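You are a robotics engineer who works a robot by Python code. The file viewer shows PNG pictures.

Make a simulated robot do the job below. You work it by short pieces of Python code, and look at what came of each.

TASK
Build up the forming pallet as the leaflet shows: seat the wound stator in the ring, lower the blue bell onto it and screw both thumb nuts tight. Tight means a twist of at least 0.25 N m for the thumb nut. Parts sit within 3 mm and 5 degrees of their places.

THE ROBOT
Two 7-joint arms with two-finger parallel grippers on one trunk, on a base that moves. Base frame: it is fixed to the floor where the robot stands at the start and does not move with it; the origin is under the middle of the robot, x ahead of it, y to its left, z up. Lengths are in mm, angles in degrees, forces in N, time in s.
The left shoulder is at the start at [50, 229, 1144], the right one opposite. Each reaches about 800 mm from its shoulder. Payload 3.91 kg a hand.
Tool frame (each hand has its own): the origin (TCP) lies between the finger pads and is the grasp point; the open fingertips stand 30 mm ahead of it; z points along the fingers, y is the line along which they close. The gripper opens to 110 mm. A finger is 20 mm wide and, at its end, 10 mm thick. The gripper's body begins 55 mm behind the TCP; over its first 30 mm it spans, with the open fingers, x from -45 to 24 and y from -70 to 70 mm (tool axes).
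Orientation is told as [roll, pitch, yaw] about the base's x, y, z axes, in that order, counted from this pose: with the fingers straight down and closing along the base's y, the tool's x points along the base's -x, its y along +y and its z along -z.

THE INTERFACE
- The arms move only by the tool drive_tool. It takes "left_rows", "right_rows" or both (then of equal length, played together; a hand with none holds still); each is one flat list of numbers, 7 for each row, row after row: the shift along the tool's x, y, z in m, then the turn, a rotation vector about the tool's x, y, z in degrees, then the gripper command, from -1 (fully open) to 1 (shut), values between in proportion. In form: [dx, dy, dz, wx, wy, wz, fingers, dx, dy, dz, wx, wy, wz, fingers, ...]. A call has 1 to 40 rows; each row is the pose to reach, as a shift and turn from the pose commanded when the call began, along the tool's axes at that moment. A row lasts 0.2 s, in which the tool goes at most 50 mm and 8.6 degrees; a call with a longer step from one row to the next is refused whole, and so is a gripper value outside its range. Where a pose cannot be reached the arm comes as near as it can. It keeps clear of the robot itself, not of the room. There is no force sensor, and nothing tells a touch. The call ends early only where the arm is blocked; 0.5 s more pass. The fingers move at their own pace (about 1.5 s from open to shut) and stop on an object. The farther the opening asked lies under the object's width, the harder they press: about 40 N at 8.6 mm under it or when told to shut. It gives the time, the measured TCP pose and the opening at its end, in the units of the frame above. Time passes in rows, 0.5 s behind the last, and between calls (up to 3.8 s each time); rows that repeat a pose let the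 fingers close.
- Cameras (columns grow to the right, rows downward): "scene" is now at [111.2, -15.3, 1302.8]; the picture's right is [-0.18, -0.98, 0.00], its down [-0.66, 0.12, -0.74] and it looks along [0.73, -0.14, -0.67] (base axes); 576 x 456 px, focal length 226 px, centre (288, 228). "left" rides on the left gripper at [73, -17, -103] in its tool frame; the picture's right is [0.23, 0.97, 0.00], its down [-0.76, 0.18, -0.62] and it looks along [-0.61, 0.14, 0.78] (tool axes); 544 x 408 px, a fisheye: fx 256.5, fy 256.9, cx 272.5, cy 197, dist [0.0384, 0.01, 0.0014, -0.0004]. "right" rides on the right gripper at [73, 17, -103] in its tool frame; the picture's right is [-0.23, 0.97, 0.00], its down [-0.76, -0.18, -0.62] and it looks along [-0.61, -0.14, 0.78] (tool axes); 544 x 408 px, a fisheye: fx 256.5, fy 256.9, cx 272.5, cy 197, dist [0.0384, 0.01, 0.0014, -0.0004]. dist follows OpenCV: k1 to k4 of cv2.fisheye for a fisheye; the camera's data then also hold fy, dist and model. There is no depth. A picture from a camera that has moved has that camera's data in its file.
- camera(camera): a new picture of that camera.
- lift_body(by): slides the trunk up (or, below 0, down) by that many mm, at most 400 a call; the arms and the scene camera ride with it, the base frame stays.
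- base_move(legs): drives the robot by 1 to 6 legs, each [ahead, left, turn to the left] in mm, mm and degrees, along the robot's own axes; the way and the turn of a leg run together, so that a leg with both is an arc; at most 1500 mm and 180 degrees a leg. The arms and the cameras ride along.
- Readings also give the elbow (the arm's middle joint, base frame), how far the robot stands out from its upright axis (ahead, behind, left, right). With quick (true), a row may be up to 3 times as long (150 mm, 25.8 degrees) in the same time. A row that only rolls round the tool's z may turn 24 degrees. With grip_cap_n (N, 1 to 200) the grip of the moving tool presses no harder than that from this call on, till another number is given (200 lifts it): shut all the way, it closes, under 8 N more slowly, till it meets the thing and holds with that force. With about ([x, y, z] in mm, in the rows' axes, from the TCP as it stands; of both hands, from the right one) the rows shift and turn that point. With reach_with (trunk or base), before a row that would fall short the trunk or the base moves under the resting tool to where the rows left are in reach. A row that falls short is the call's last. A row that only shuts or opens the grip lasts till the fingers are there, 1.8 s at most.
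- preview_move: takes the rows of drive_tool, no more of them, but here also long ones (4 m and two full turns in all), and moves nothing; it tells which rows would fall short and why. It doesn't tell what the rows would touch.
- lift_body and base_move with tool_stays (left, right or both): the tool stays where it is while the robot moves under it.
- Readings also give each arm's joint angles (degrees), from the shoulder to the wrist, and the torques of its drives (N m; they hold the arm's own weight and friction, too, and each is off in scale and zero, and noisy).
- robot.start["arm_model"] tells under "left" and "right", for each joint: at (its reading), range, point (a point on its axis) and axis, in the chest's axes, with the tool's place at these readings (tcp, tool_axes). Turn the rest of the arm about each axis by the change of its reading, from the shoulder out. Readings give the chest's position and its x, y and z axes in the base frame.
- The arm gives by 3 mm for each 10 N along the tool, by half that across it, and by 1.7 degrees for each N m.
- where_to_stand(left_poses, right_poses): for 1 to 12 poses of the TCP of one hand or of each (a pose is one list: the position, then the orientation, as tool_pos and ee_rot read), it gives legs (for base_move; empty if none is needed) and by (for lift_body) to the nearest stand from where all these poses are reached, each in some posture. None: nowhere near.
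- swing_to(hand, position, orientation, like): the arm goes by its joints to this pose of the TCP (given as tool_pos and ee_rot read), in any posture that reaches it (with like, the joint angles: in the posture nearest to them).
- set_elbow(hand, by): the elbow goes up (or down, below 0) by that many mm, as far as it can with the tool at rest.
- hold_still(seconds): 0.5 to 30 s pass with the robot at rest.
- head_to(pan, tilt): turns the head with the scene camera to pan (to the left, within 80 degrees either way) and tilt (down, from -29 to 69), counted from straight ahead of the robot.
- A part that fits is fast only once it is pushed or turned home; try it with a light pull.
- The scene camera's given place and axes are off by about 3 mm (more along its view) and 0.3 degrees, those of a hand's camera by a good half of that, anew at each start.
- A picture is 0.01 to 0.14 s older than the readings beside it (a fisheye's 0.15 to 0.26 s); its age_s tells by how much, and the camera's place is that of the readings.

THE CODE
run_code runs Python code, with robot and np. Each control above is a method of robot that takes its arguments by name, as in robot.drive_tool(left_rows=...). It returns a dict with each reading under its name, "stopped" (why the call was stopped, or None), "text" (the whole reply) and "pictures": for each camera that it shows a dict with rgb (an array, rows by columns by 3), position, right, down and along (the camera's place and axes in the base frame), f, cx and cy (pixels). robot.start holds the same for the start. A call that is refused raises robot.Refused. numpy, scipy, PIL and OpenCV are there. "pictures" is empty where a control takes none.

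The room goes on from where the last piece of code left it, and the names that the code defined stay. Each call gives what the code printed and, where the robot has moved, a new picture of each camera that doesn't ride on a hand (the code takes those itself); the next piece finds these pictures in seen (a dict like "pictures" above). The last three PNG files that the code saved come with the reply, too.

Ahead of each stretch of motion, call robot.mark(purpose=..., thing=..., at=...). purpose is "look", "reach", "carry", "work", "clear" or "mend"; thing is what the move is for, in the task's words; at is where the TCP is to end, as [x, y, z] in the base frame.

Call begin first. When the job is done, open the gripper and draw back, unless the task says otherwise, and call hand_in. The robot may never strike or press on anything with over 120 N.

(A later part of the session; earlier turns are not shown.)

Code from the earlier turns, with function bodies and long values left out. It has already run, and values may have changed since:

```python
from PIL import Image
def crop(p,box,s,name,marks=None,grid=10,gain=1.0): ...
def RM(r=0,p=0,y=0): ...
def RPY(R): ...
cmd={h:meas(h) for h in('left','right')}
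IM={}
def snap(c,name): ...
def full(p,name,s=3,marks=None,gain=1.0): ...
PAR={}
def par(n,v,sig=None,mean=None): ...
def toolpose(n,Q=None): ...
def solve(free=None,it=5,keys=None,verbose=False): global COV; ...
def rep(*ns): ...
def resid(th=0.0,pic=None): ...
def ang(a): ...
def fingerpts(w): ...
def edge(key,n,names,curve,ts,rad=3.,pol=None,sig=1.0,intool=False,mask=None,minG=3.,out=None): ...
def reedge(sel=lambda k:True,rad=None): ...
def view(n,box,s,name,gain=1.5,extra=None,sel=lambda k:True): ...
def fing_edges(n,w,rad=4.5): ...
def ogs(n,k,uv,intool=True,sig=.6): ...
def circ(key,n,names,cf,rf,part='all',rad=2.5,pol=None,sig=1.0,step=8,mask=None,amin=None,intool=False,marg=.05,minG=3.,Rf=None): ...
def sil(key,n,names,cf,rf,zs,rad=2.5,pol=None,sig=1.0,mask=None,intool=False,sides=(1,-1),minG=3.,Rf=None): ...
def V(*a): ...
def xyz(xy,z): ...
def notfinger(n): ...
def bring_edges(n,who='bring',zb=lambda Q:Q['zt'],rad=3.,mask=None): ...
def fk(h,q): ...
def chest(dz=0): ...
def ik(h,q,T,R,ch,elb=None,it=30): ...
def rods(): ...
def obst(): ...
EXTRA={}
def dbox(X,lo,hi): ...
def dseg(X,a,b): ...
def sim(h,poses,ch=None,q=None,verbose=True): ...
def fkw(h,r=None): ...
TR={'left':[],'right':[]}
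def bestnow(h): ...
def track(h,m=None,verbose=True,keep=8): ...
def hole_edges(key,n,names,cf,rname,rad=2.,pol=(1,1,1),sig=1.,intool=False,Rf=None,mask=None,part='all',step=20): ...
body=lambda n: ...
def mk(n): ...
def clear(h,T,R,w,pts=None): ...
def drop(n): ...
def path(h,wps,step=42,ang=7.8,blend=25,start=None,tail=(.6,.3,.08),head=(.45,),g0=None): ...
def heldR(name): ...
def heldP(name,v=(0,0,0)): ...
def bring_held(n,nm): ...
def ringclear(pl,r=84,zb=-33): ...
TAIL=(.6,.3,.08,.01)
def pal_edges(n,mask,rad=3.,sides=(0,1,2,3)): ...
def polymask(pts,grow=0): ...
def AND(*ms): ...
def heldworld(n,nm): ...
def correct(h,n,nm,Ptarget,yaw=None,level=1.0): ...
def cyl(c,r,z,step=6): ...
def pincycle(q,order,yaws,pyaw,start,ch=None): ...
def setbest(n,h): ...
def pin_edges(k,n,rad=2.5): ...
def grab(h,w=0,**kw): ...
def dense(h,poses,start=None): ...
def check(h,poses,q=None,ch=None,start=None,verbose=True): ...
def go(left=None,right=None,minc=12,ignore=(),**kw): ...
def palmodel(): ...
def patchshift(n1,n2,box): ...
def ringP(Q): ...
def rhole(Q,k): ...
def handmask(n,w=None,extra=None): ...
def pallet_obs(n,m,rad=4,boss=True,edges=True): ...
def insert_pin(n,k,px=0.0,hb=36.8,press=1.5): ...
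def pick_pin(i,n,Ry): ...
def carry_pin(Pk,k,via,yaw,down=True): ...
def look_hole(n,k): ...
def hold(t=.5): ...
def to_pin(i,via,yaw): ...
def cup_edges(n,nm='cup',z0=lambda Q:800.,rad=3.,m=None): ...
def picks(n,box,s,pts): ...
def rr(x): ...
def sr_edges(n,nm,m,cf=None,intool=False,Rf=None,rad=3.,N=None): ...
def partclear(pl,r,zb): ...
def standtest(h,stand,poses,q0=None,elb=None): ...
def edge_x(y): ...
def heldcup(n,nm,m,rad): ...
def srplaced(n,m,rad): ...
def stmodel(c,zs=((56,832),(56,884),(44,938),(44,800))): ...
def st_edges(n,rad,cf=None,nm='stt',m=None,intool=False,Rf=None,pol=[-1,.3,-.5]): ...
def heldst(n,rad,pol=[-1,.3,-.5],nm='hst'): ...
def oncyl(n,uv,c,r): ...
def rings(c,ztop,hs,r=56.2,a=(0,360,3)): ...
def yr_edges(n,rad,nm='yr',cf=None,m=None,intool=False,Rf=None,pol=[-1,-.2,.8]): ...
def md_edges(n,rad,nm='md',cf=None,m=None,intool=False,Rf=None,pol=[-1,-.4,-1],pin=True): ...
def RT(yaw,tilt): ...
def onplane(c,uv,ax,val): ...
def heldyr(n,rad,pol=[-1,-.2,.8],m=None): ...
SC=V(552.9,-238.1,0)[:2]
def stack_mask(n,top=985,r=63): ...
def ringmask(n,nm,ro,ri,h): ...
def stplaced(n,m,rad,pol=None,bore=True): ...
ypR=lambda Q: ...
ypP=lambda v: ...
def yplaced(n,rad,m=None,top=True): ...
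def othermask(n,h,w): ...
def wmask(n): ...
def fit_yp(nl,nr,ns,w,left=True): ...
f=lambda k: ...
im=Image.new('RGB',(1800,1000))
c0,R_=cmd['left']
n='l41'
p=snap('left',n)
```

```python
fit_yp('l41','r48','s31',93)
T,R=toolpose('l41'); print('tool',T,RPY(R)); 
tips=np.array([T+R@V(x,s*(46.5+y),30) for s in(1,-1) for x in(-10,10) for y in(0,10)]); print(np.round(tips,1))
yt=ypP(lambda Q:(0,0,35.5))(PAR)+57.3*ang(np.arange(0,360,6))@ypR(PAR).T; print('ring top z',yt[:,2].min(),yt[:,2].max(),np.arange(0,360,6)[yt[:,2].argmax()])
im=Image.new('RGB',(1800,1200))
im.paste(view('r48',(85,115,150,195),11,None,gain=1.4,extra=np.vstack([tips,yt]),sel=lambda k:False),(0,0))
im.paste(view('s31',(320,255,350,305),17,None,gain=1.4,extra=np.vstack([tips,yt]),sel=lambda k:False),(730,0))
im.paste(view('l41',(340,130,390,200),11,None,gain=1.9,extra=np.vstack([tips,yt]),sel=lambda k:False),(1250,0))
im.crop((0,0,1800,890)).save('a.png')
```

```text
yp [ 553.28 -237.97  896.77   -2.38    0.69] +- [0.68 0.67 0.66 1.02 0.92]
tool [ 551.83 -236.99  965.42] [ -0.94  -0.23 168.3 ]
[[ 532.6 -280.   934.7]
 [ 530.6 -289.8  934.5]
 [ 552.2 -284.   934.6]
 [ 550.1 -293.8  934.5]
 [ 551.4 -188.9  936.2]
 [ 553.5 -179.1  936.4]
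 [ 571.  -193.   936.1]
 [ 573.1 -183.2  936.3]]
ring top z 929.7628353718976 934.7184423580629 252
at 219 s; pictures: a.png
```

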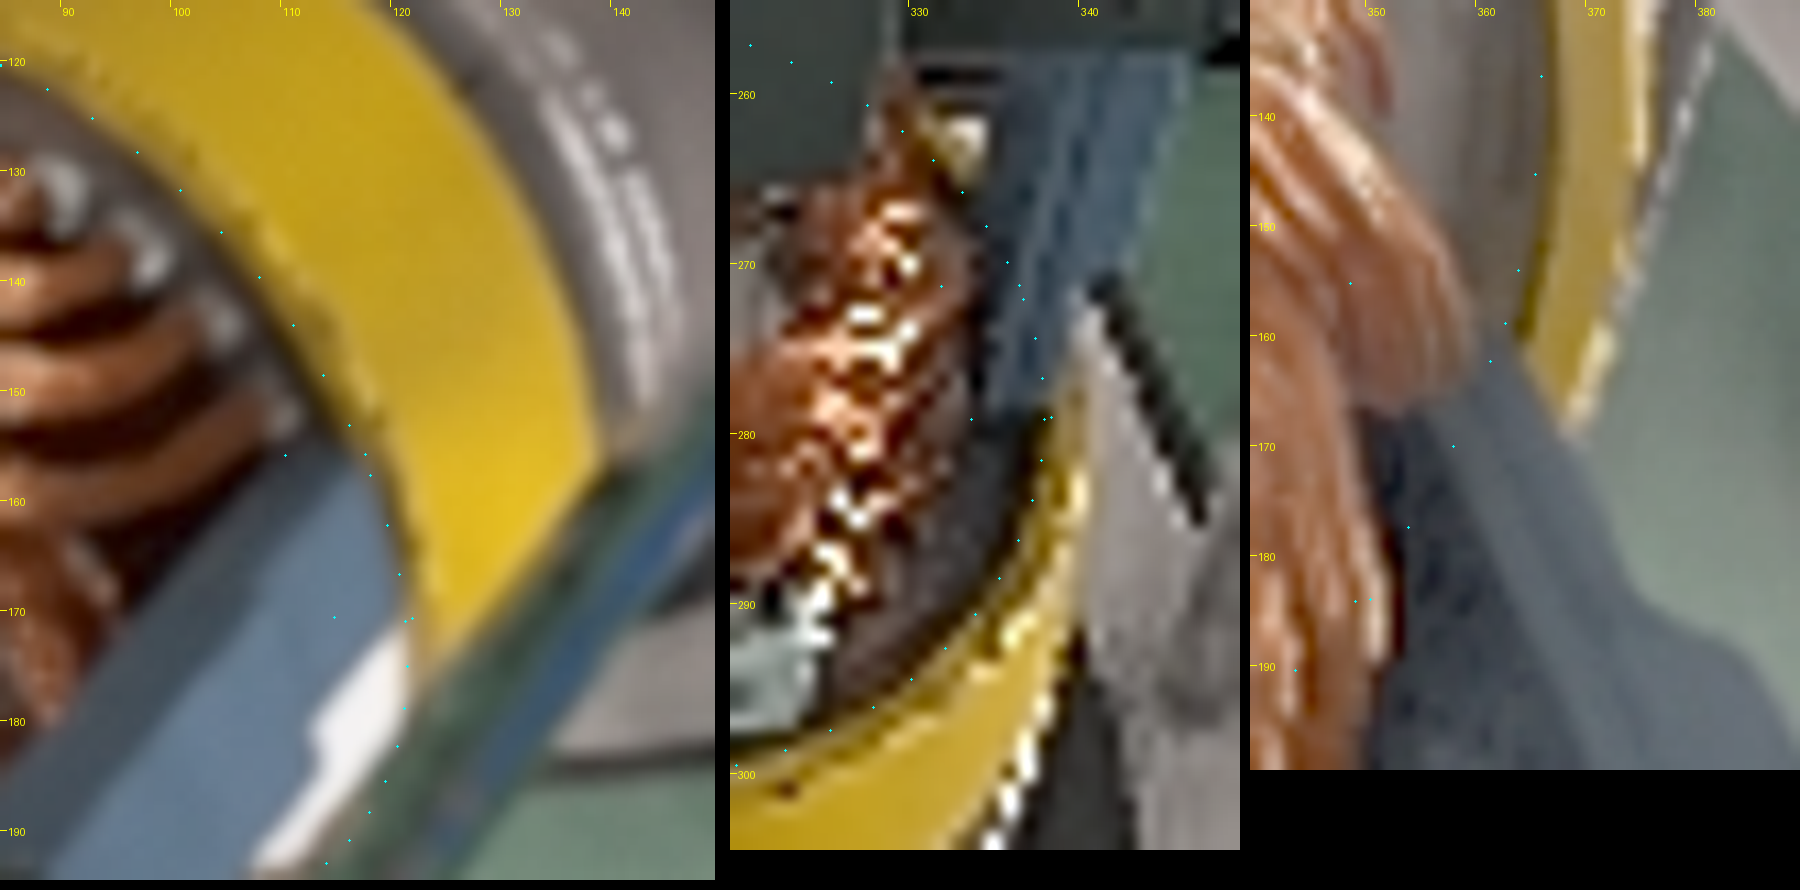

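```python
c0,R_=cmd['left']
go(left=[(c0+V(0,0,-2),R_,91.7),(c0+V(0,.5,-3),R_,97),(c0+V(0,.5,-3),R_,98),(c0+V(0,.5,-3),R_,98)])
n='l42'; p=snap('left',n); crop(p,(140,0,410,240),4,'a.png',gain=1.2)
snap('scene','s32'); view('s32',(265,235,360,340),8,'b.png',gain=1.3,extra=np.vstack([xyz(SC,z)+62.6*ang(np.arange(110,260,8)) for z in (885.2,920.7)]))
snap('right','r49'); view('r49',(20,60,200,260),5,'c.png',extra=np.vstack([xyz(SC,z)+62.6*ang(np.arange(-150,30,8)) for z in (885.2,920.7)]),gain=1.2)
```

```text
left 4 rows; err 0.0 q [ 100.   -6. -104.   84.  -78.   76.   79.] margins [70. 17. 43. 60. 86. 39. 93.] elbow [ 538.   55. 1229.] {'body': 21, 'wrist': 55, 'cam': 88, 'fing': 27, 'fore': 90, 'upper': 203}
t 220.7 stopped None base [178.0, -95.9, -3.4] chest z 1179.7
  left [ 552.8 -235.   966.3] [-1.5, -0.2, 168.5] w 100.3 | meas-cmd [-0.06  2.33 -4.2 ] [ 1.51 -0.1  -0.  ]
    q [100.2, -6.9, -105.0, 83.6, -77.8, 76.7, 79.4] tq [15.8, 1.14, 12.73, -2.15, 0.52, -1.35, 0.07] elb [540.4, 50.9, 1229.2]
at 221 s; pictures: scene, a.png, b.png, c.png
```

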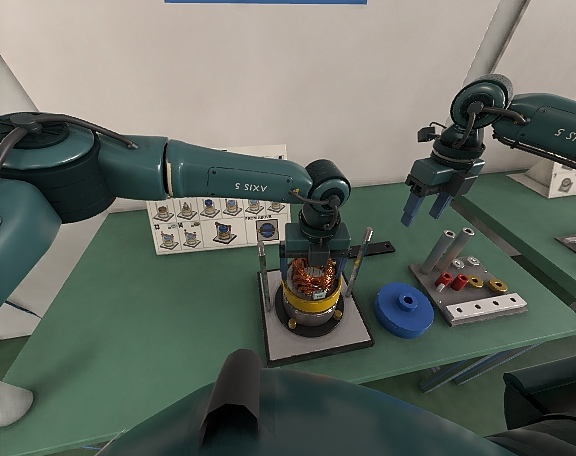

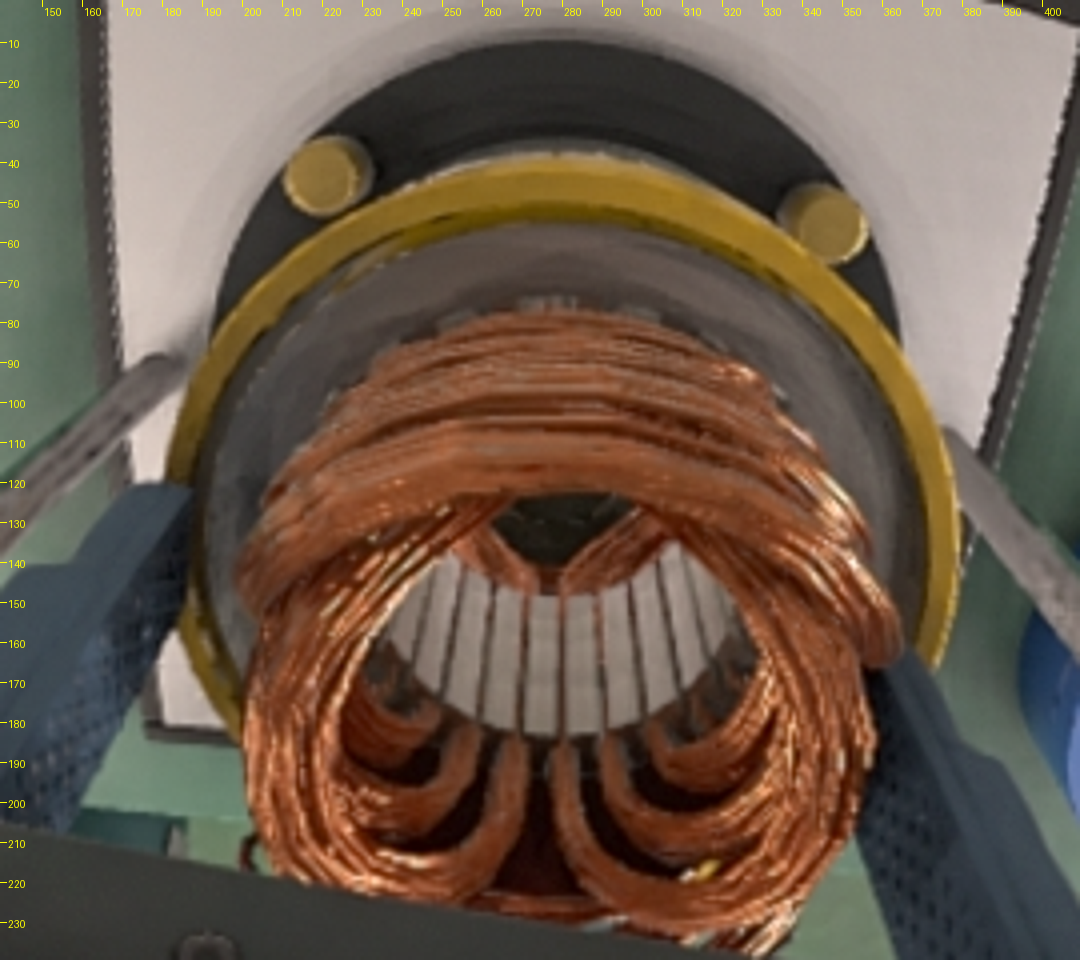

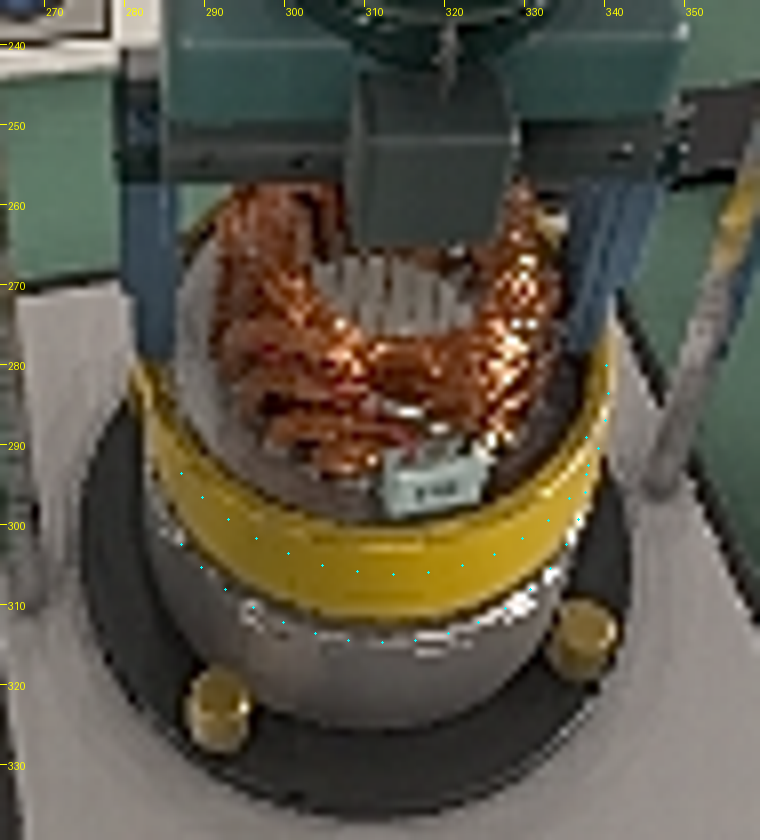

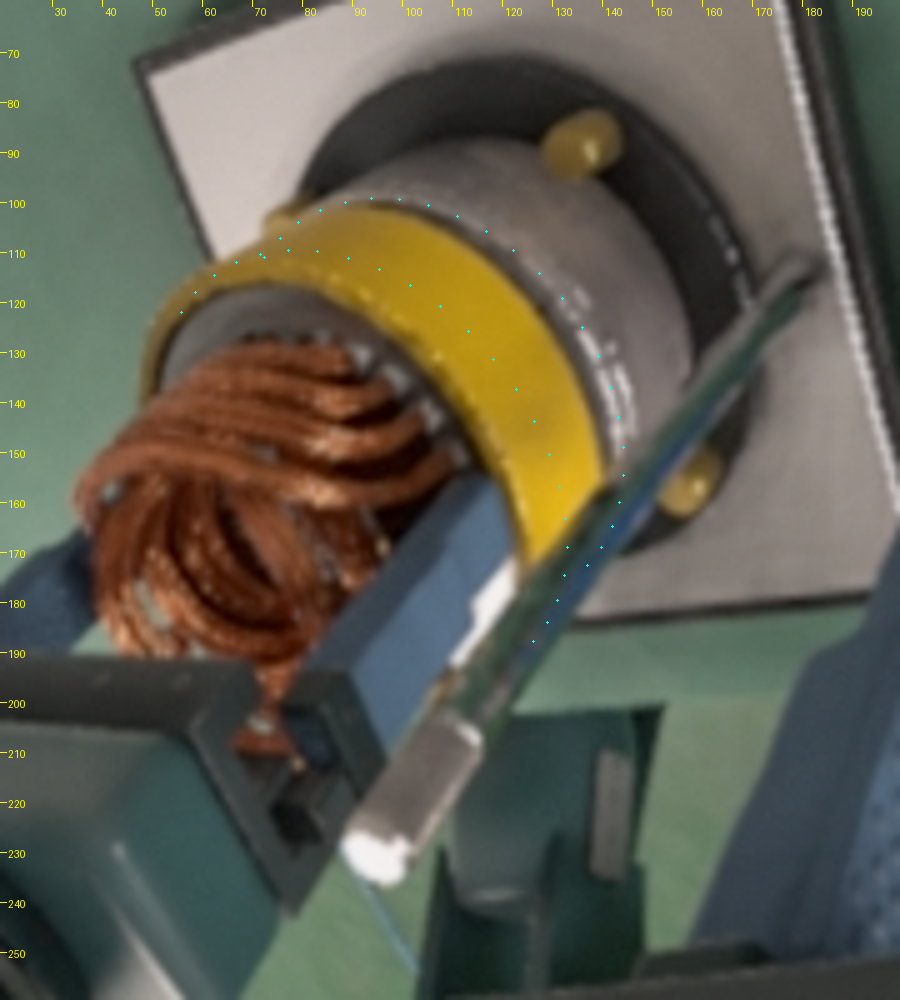

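```python
c0,R_=cmd['left']
go(left=[(c0+V(0,1.5,0),R_,98),(c0+V(0,2.5,1),R_,98),(c0+V(0,2.5,3),R_,98),(c0+V(0,2.5,3),R_,98)])
n='l43'; p=snap('left',n); crop(p,(140,0,410,240),4,'a.png',gain=1.2)
snap('scene','s33'); view('s33',(265,235,360,340),8,'b.png',gain=1.3,extra=np.vstack([xyz(SC,z)+62.6*ang(np.arange(110,260,8)) for z in (885.2,920.7)]))
snap('right','r50'); view('r50',(20,60,200,260),5,'c.png',extra=np.vstack([xyz(SC,z)+62.6*ang(np.arange(-150,30,8)) for z in (885.2,920.7)]),gain=1.2)
```

```text
left 4 rows; err 0.0 q [ 101.   -6. -104.   85.  -78.   76.   80.] margins [69. 17. 43. 59. 86. 39. 92.] elbow [ 539.   58. 1231.] {'body': 18, 'wrist': 53, 'cam': 86, 'fing': 24, 'fore': 89, 'upper': 204}
t 221.6 stopped None base [178.0, -96.0, -3.4] chest z 1179.7
  left [ 554.  -234.6  967.2] [-1.2, -0.2, 168.4] w 98.2 | meas-cmd [ 1.14  0.23 -6.3 ] [ 1.22 -0.04 -0.1 ]
    q [100.4, -6.7, -104.8, 83.7, -77.7, 76.8, 79.2] tq [16.62, 1.71, 11.98, -2.29, 0.7, -0.39, 0.24] elb [538.4, 52.0, 1229.1]
at 222 s; pictures: scene, a.png, b.png, c.png
```

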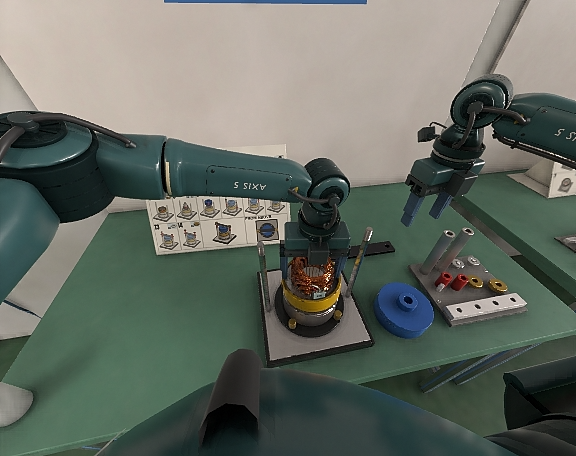

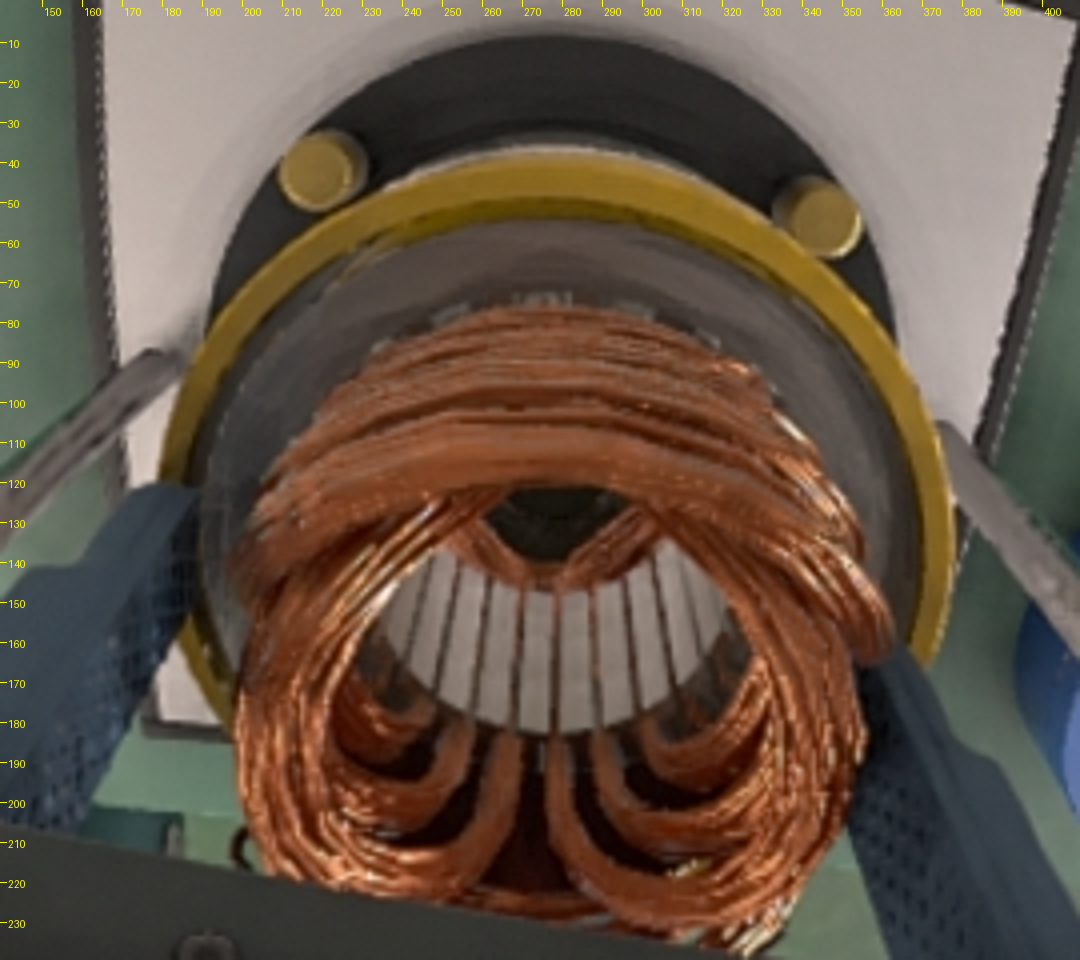

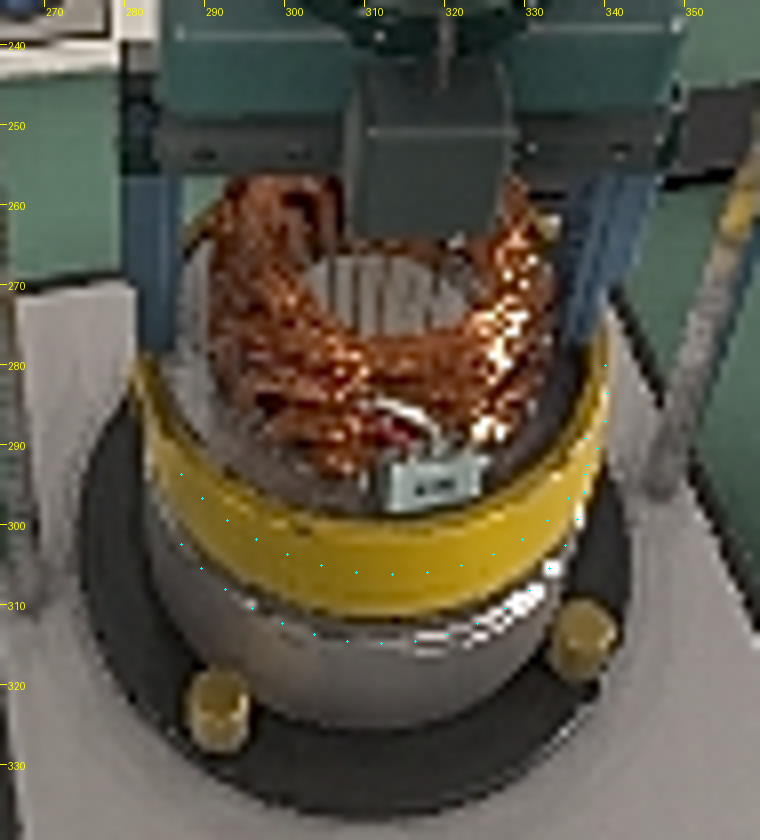

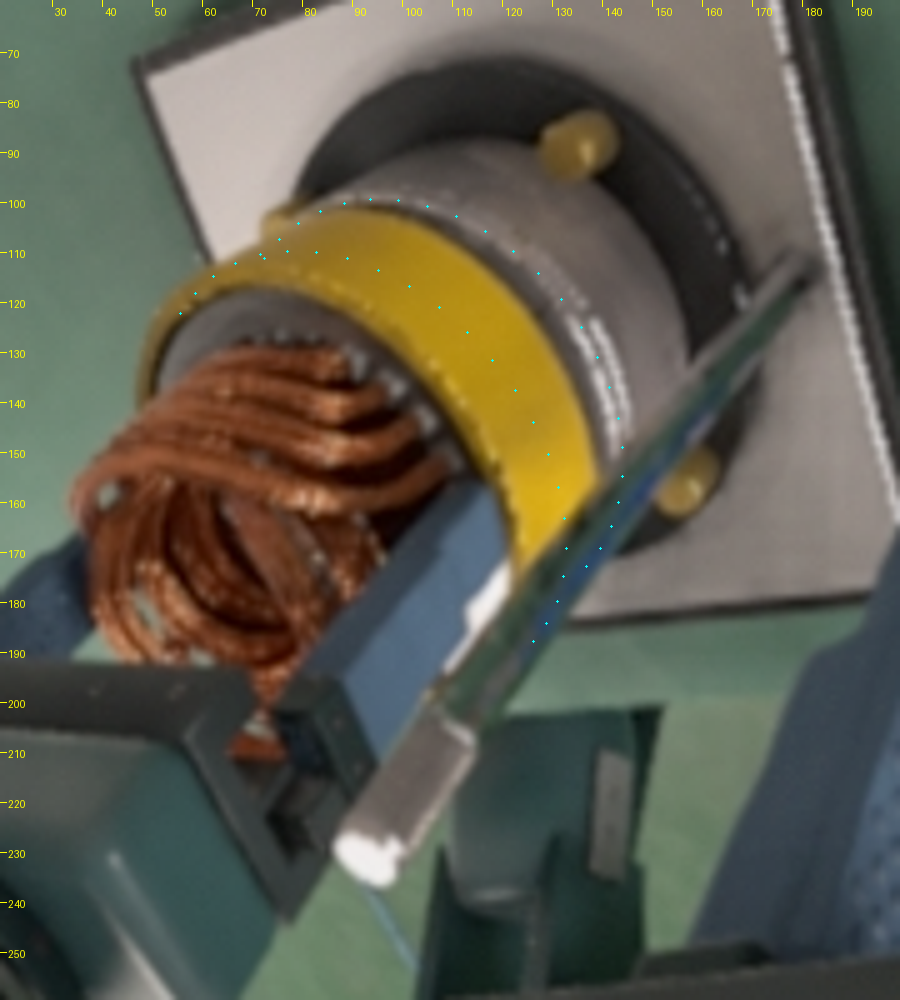

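```python
c0,R_=cmd['left']; print(c0)
go(left=[(c0+V(0,0,-z),R_,98) for z in (3,6,9,11.5,13,13)])
n='l44'; p=snap('left',n); crop(p,(140,0,410,240),4,'a.png',gain=1.2)
snap('scene','s34'); view('s34',(265,235,360,340),8,'b.png',gain=1.3,extra=np.vstack([xyz(SC,z)+62.6*ang(np.arange(110,260,8)) for z in (885.2,920.7)]))
snap('right','r51'); view('r51',(20,60,200,260),5,'c.png',extra=np.vstack([xyz(SC,z)+62.6*ang(np.arange(-150,30,8)) for z in (885.2,920.7)]),gain=1.2)
```

```text
[ 552.86 -234.83  973.5 ]
left 6 rows; err 0.0 q [  99.   -6. -105.   85.  -79.   75.   80.] margins [70. 17. 42. 59. 85. 39. 92.] elbow [ 540.   56. 1225.] {'body': 18, 'wrist': 49, 'cam': 81, 'fing': 24, 'fore': 81, 'upper': 201}
t 223.3 stopped None base [177.9, -96.0, -3.4] chest z 1178.1
  left [ 551.8 -235.8  961.1] [0.2, -0.1, 168.4] w 98.3 | meas-cmd [-1.06 -0.97  0.6 ] [-0.18  0.14 -0.1 ]
    q [99.5, -6.0, -105.1, 84.4, -78.5, 75.0, 79.5] tq [11.61, 2.54, 6.65, -2.02, 0.05, 0.32, 0.08] elb [538.2, 56.3, 1220.6]
at 223 s; pictures: scene, a.png, b.png, c.png
```

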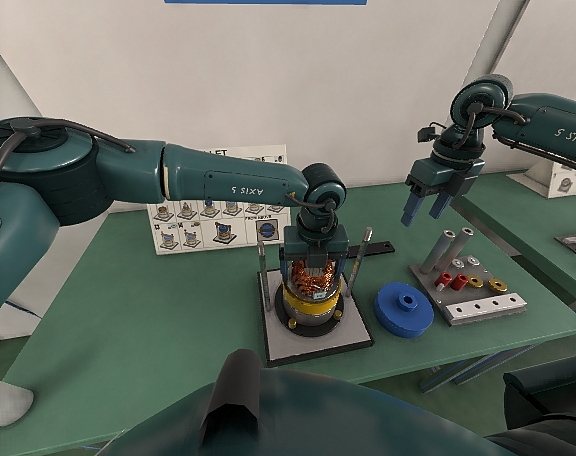

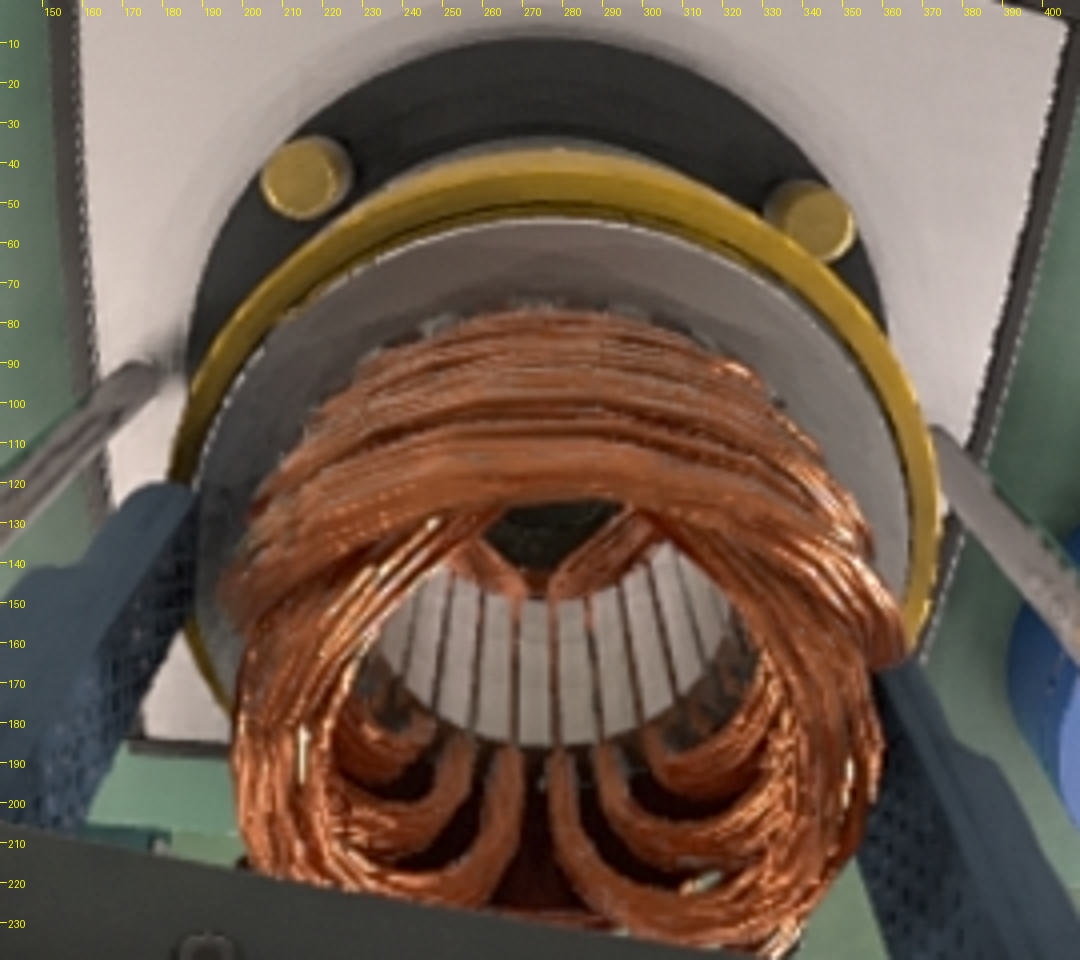

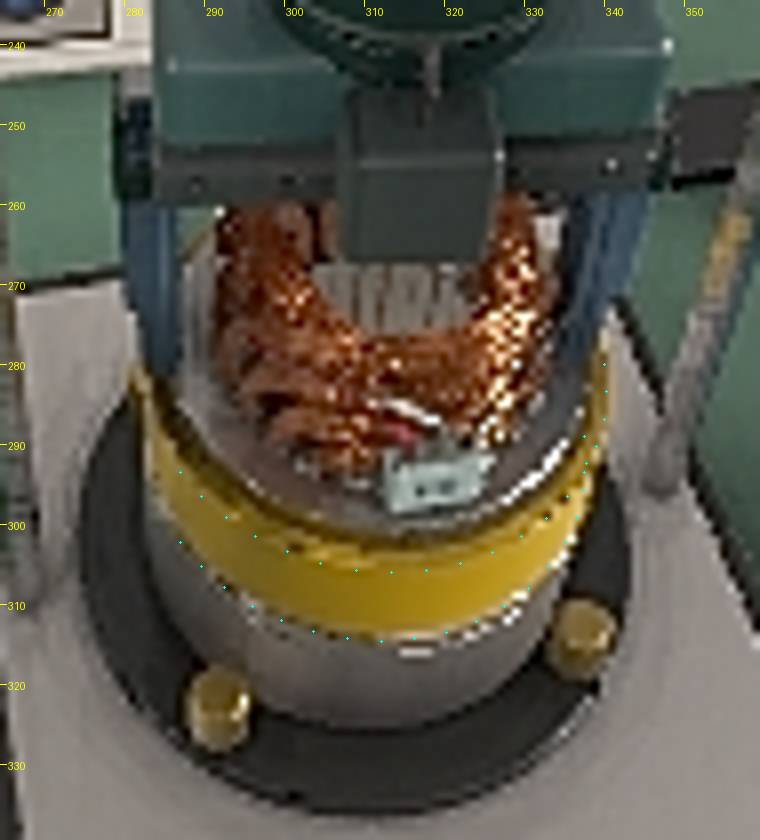

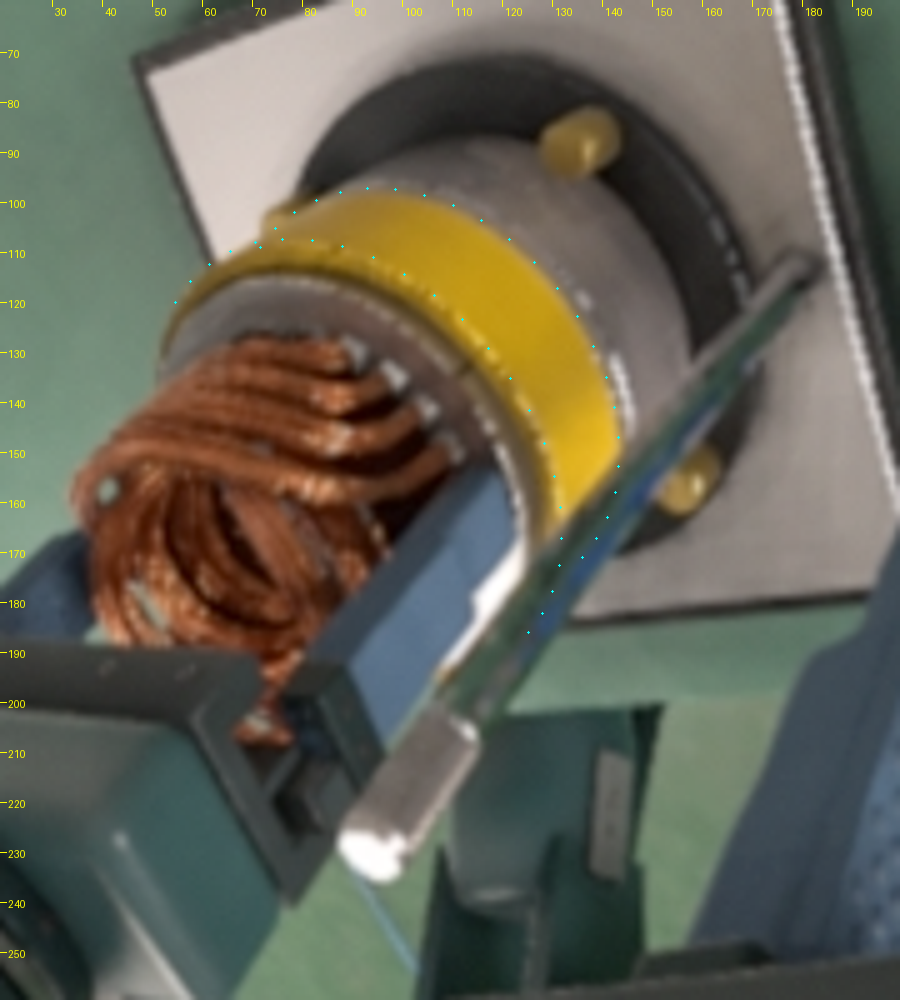

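```python
c0,R_=cmd['left']; Rm=RM(0,0,150); MD=PAR['md'].copy()
robot.mark(purpose='clear',thing='yellow ring',at=[553,-238,1040])
go(left=[(c0+V(0,-1.3,.5),R_,102),(c0+V(0,-2.4,1),R_,106)])
robot.mark(purpose='reach',thing='white mandrel',at=[MD[0],MD[1],940])
c0=cmd['left'][0]; EXTRA.pop('mandrel')
pl=path('left',[(xyz(c0,1030),R_,106,34),(V(548,-228,1110),RM(0,0,165),75),(V(530,-60,1105),RM(0,0,158),45),(xyz(MD,1010)+V(0,-15,0),Rm,34),(xyz(MD,978),Rm,34,25)],tail=TAIL,blend=28)
go(left=pl); TR['left']=[]; track('left')
n='l45'; p=snap('left',n); full(p,'a.png',2,gain=1.2)
snap('scene','s35'); view('s35',(255,220,375,345),7,'b.png',gain=1.3,extra=np.vstack([xyz(SC,z)+r*ang(np.arange(110,260,8)) for z,r in ((885.2,62.6),(920.7,62.6),(927.5,56.1))]))
snap('right','r52'); view('r52',(20,60,200,260),5,'c.png',extra=np.vstack([xyz(SC,z)+r*ang(np.arange(-150,60,8)) for z,r in ((885.2,62.6),(920.7,62.6),(927.5,56.1))]),gain=1.2)
```

```text
left 2 rows; err 0.0 q [ 100.   -7. -105.   84.  -78.   75.   79.] margins [70. 16. 42. 60. 86. 40. 93.] elbow [ 538.   54. 1224.] {'body': 19, 'wrist': 50, 'cam': 82, 'fing': 23, 'fore': 81, 'upper': 199}
t 223.9 stopped None base [178.0, -96.0, -3.4] chest z 1178.2
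  left [ 552.7 -237.   960.5] [0.2, -0.2, 168.4] w 106.7 | meas-cmd [-0.16  0.23 -1.  ] [-0.16  0.24 -0.1 ]
    q [99.4, -6.2, -105.1, 84.2, -78.4, 75.1, 79.5] tq [12.76, 0.99, 7.04, -2.33, 0.04, 0.09, 0.1] elb [540.2, 57.6, 1223.8]
left 23 rows; err 0.0 q [ 104.  104. -104.  120.  -93.   92.  -11.] margins [57. 17. 43. 11. 71. 17. 93.] elbow [ 202.  435. 1159.] {'body': 20, 'wrist': 54, 'cam': 87, 'fing': 20, 'fore': 88, 'upper': 202}
t 228.8 stopped None base [178.0, -96.0, -3.4] chest z 1178.8
  left [493.  354.9 977.9] [-0.1, -0.3, 149.9] w 34.5 | meas-cmd [ 0.65 -0.69 -0.1 ] [ 0.24  0.21 -0.1 ]
    q [101.4, 104.2, -101.4, 119.6, -92.7, 91.3, -11.0] tq [2.59, -1.85, 6.96, -0.08, -0.04, -0.08, 0.01] elb [203.3, 432.8, 1162.7]
track left [ 0.27 -0.52  0.09  0.2   0.14 -0.09] resid [0. 0. 0.] [ 0.  0. -0.]
at 229 s; pictures: scene, a.png, b.png, c.png
```

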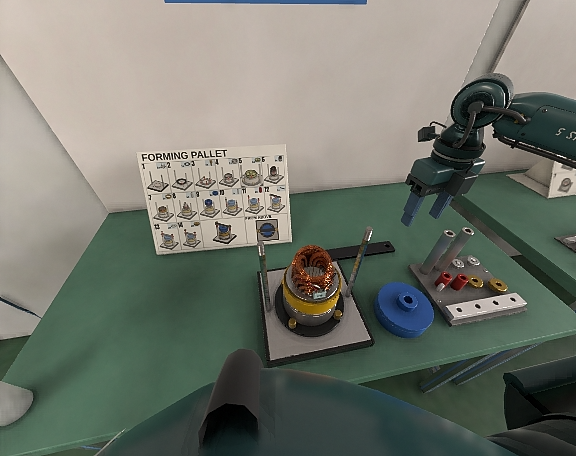

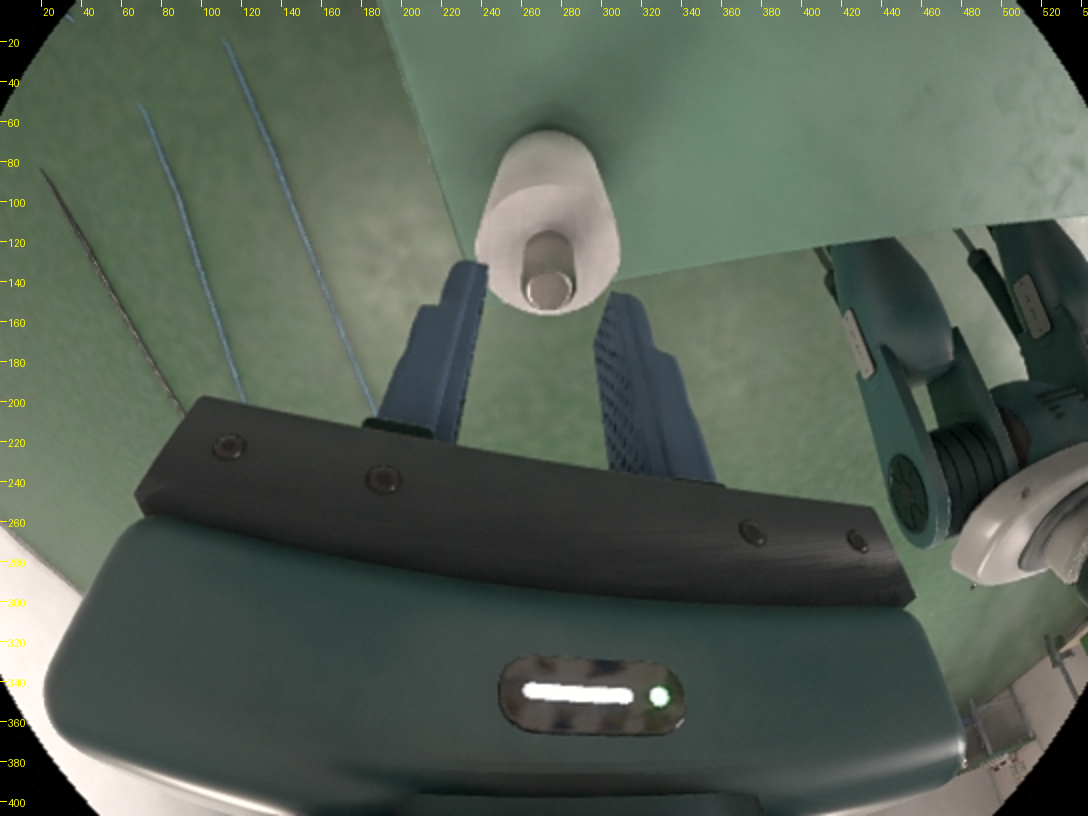

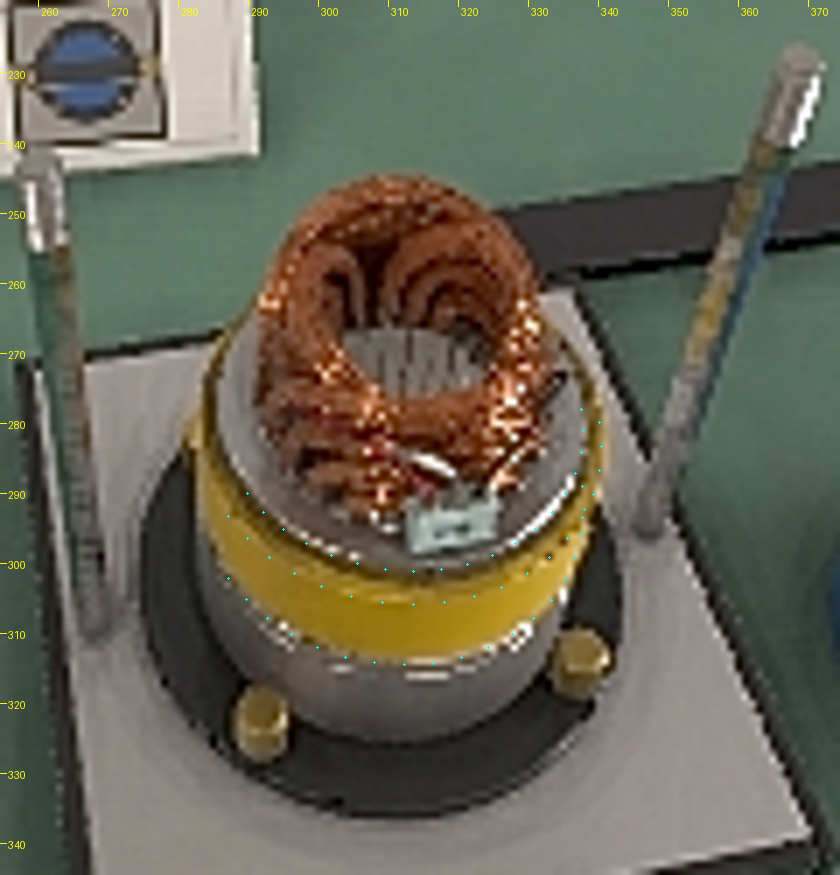

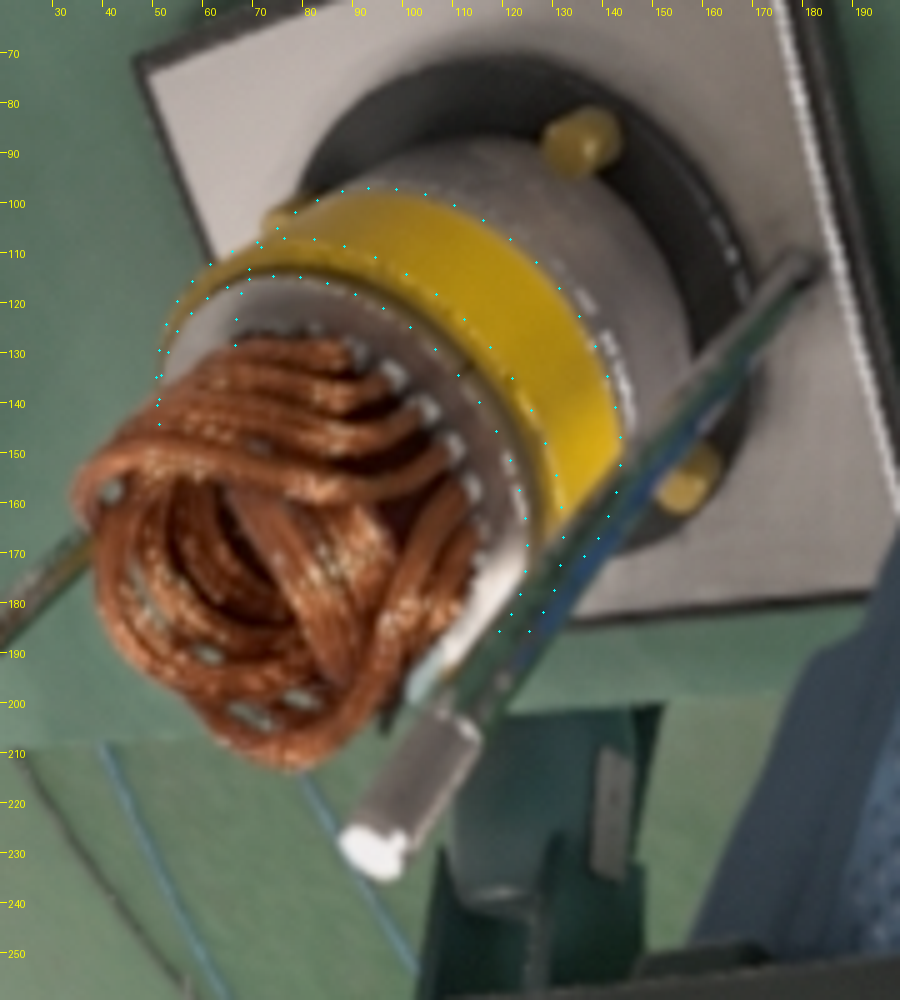

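```python
for rad in (3,2):
    md_edges(n,rad,m=handmask(n)); md_edges('l27',rad,m=handmask('l27')); solve(['md','mdd','n_'+n,'n_l27'])
rep('md','mdd','n_'+n); resid(0,n); T,R=toolpose(n); print(R.T@(xyz(PAR['md'],800+PAR['mdd'][3])-T),R.T@V(0,0,-1))
view(n,(220,55,330,170),8,'a.png',gain=1.1)
c0,R_=cmd['left']; d=xyz(PAR['md'],800+PAR['mdd'][1]+3.5+30)-T; print(d)
pl=path('left',[(c0+V(d[0],d[1],-10),Rm,30,20),(c0+d,Rm,26,16)],tail=TAIL,blend=5)
go(left=pl)
n='l46'; p=snap('left',n)
par('hm',[0,0,139.7,0,0,0],[2,2,1.5,.4,.4,.001])
def heldmd(n,rad,pol=[-1,-.4,-1],pin=True): md_edges(n,rad,nm='hm',cf=lambda v:heldP('hm',v),m=handmask(n),intool=True,Rf=heldR('hm'),pol=pol,pin=pin)
for rad in (3,2): heldmd(n,rad); solve(['hm'])
rep('hm'); view(n,(200,55,340,225),6,'b.png',gain=1.1)
```

```text
md [492.08 354.65] +- [0.19 0.29]
mdd [ 26.76 106.89   8.39 135.91] +- [0.13 0.49 0.29 0.66]
n_l45 [-0.21  0.83  0.04  0.05  0.01 -0.  ] +- [0.3  0.29 0.37 0.07 0.08 0.08]
((('md', 's'), 1), 'l45') rms 0.17 med -0.10 n 16
((('md', 's'), -1), 'l45') rms 0.49 med -0.49 n 16
(('md', 'ob'), 'l45') rms 0.25 med 0.22 n 4
(('md', 'ot'), 'l45') rms 0.41 med -0.24 n 11
(('md', 'pb'), 'l45') rms 0.58 med -0.53 n 8
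(('md', 'pt'), 'l45') rms 1.47 med 0.72 n 5
[ 0.27  1.17 42.14] [0. 0. 1.]
[ -0.46  -0.95 -37.66]
left 6 rows; err 0.0 q [  99.  104. -107.  119.  -96.   84.  -10.] margins [ 69.  43.  40.  24.  68.  25. 161.] elbow [ 205.  435. 1165.] {'body': 420, 'wrist': 446, 'cam': 439, 'fing': 460, 'fore': 465, 'upper': 374}
t 230.3 stopped None base [178.0, -96.0, -3.4] chest z 1178.3
  left [493.8 355.  939.3] [0.1, 0.1, 149.8] w 25.6 | meas-cmd [ 1.64  0.89 -1.12] [-0.14 -0.04 -0.2 ]
    q [100.9, 103.9, -108.3, 118.7, -95.8, 84.4, -11.2] tq [2.95, -2.48, 6.74, -0.5, -0.05, -0.07, 0.06] elb [204.1, 434.1, 1164.0]
hm [ -0.44   0.69 139.8    0.15  -0.27   0.  ] +- [0.37 0.29 0.77 0.22 0.26 0.  ]
at 230 s; pictures: scene, a.png, b.png
```

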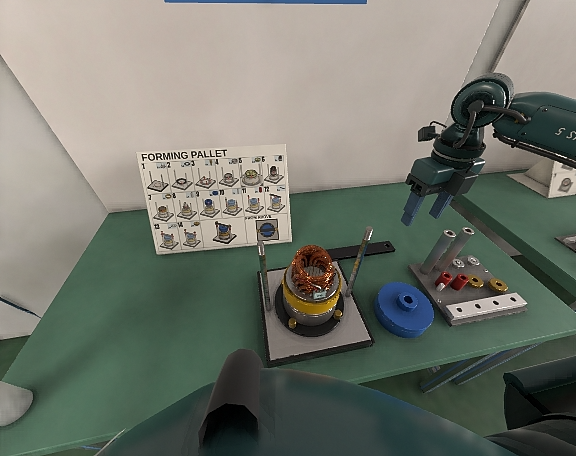

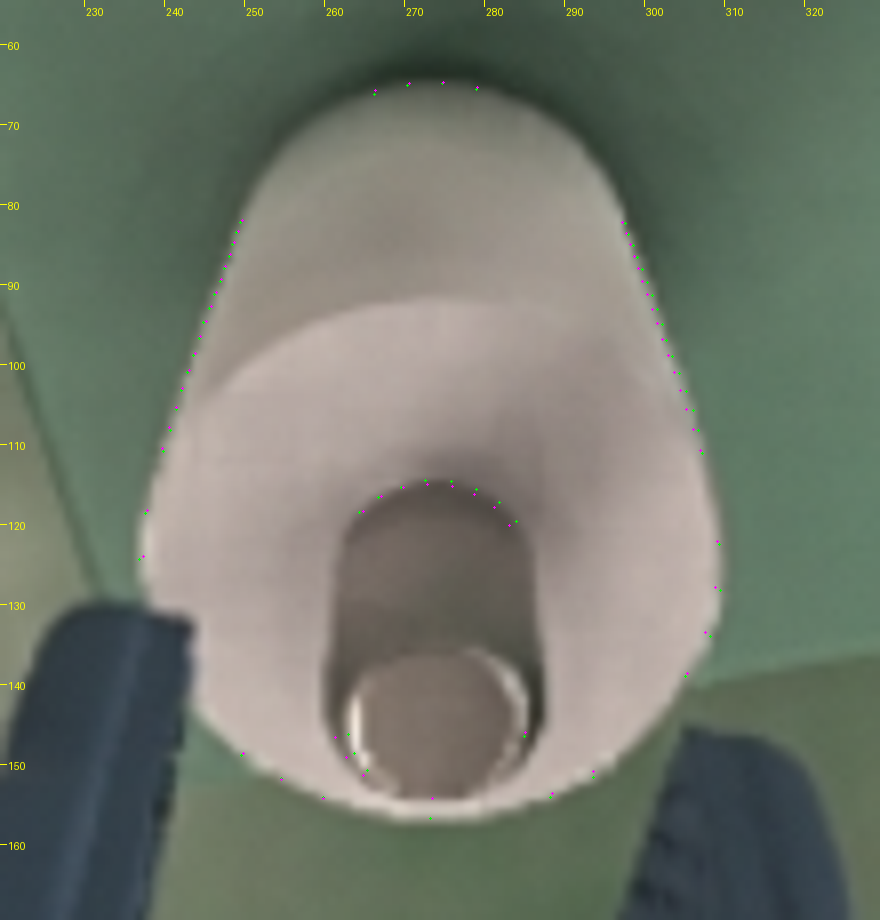

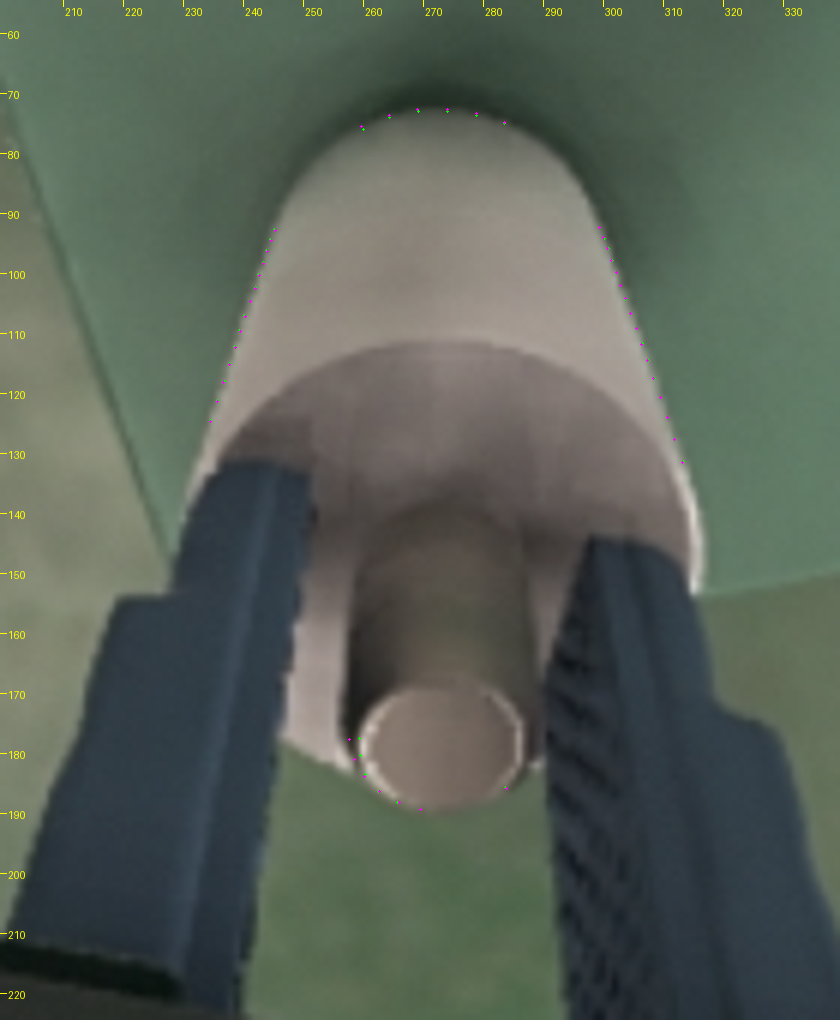

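```python
c0,R_=cmd['left']; d=R_@V(0,.9,0)
go(left=[(c0+d,R_,22),(c0+d,R_,4)])
robot.mark(purpose='carry',thing='white mandrel',at=[553.1,-237.9,1013])
c0=cmd['left'][0]; SC=V(553.1,-237.9,0)[:2]
pl=path('left',[(c0+V(0,0,35),Rm,4,22),(V(510,150,1085),Rm,4),(V(492,-150,1134),Rm,4),(xyz(SC,1136)+V(-12,4,0),Rm,4,30),(xyz(SC,1128),Rm,4,20)],tail=TAIL,blend=35)
print(partclear(dense('left',pl),27,-140))
for T,R,w in dense('left',pl):
    if np.linalg.norm(T[:2]-SC)<82: assert T[2]-140>986,T
go(left=pl)
n='l47'; p=snap('left',n); full(p,'a.png',2,gain=1.2)
snap('scene','s36'); crop(IM['s36'],(250,120,380,330),5,'b.png',gain=1.3)
snap('right','r53'); crop(IM['r53'],(0,80,160,280),5,'c.png',gain=1.2)
```

```text
left 2 rows; err 0.0 q [ 101.  104. -108.  119.  -96.   84.  -10.] margins [ 69.  43.  39.  25.  68.  31. 162.] elbow [ 204.  435. 1162.] {'body': 420, 'wrist': 446, 'cam': 438, 'fing': 463, 'fore': 465, 'upper': 374}
t 231.0 stopped None base [178.0, -96.0, -3.4] chest z 1178.3
  left [492.2 354.2 939.3] [0.0, 0.1, 149.9] w 17.6 | meas-cmd [ 0.49  0.87 -1.12] [-0.05 -0.09 -0.1 ]
    q [100.8, 103.9, -108.3, 119.0, -96.0, 84.4, -10.9] tq [3.05, -1.94, 6.98, 0.37, 0.08, -0.08, 0.09] elb [204.1, 434.1, 1164.0]
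29
left 22 rows; err 0.0 q [114.  -6. -92.  77. -66.  91.  56.] margins [ 53.  17.  40.  12.  69.  16. 105.] elbow [ 516.   60. 1303.] {'body': 123, 'wrist': 156, 'cam': 158, 'fing': 59, 'fore': 222, 'upper': 262}
t 235.7 stopped None base [178.0, -96.0, -3.4] chest z 1181.3
  left [ 554.  -235.5 1128.7] [0.1, 0.1, 149.9] w 17.6 | meas-cmd [0.9 2.4 0.7] [-0.14 -0.04 -0.1 ]
    q [114.3, -5.0, -92.1, 78.4, -65.4, 90.6, 56.4] tq [12.72, 3.37, 7.9, -3.54, -0.09, -0.03, -0.02] elb [519.4, 60.0, 1307.7]
at 236 s; pictures: scene, a.png, b.png, c.png
```

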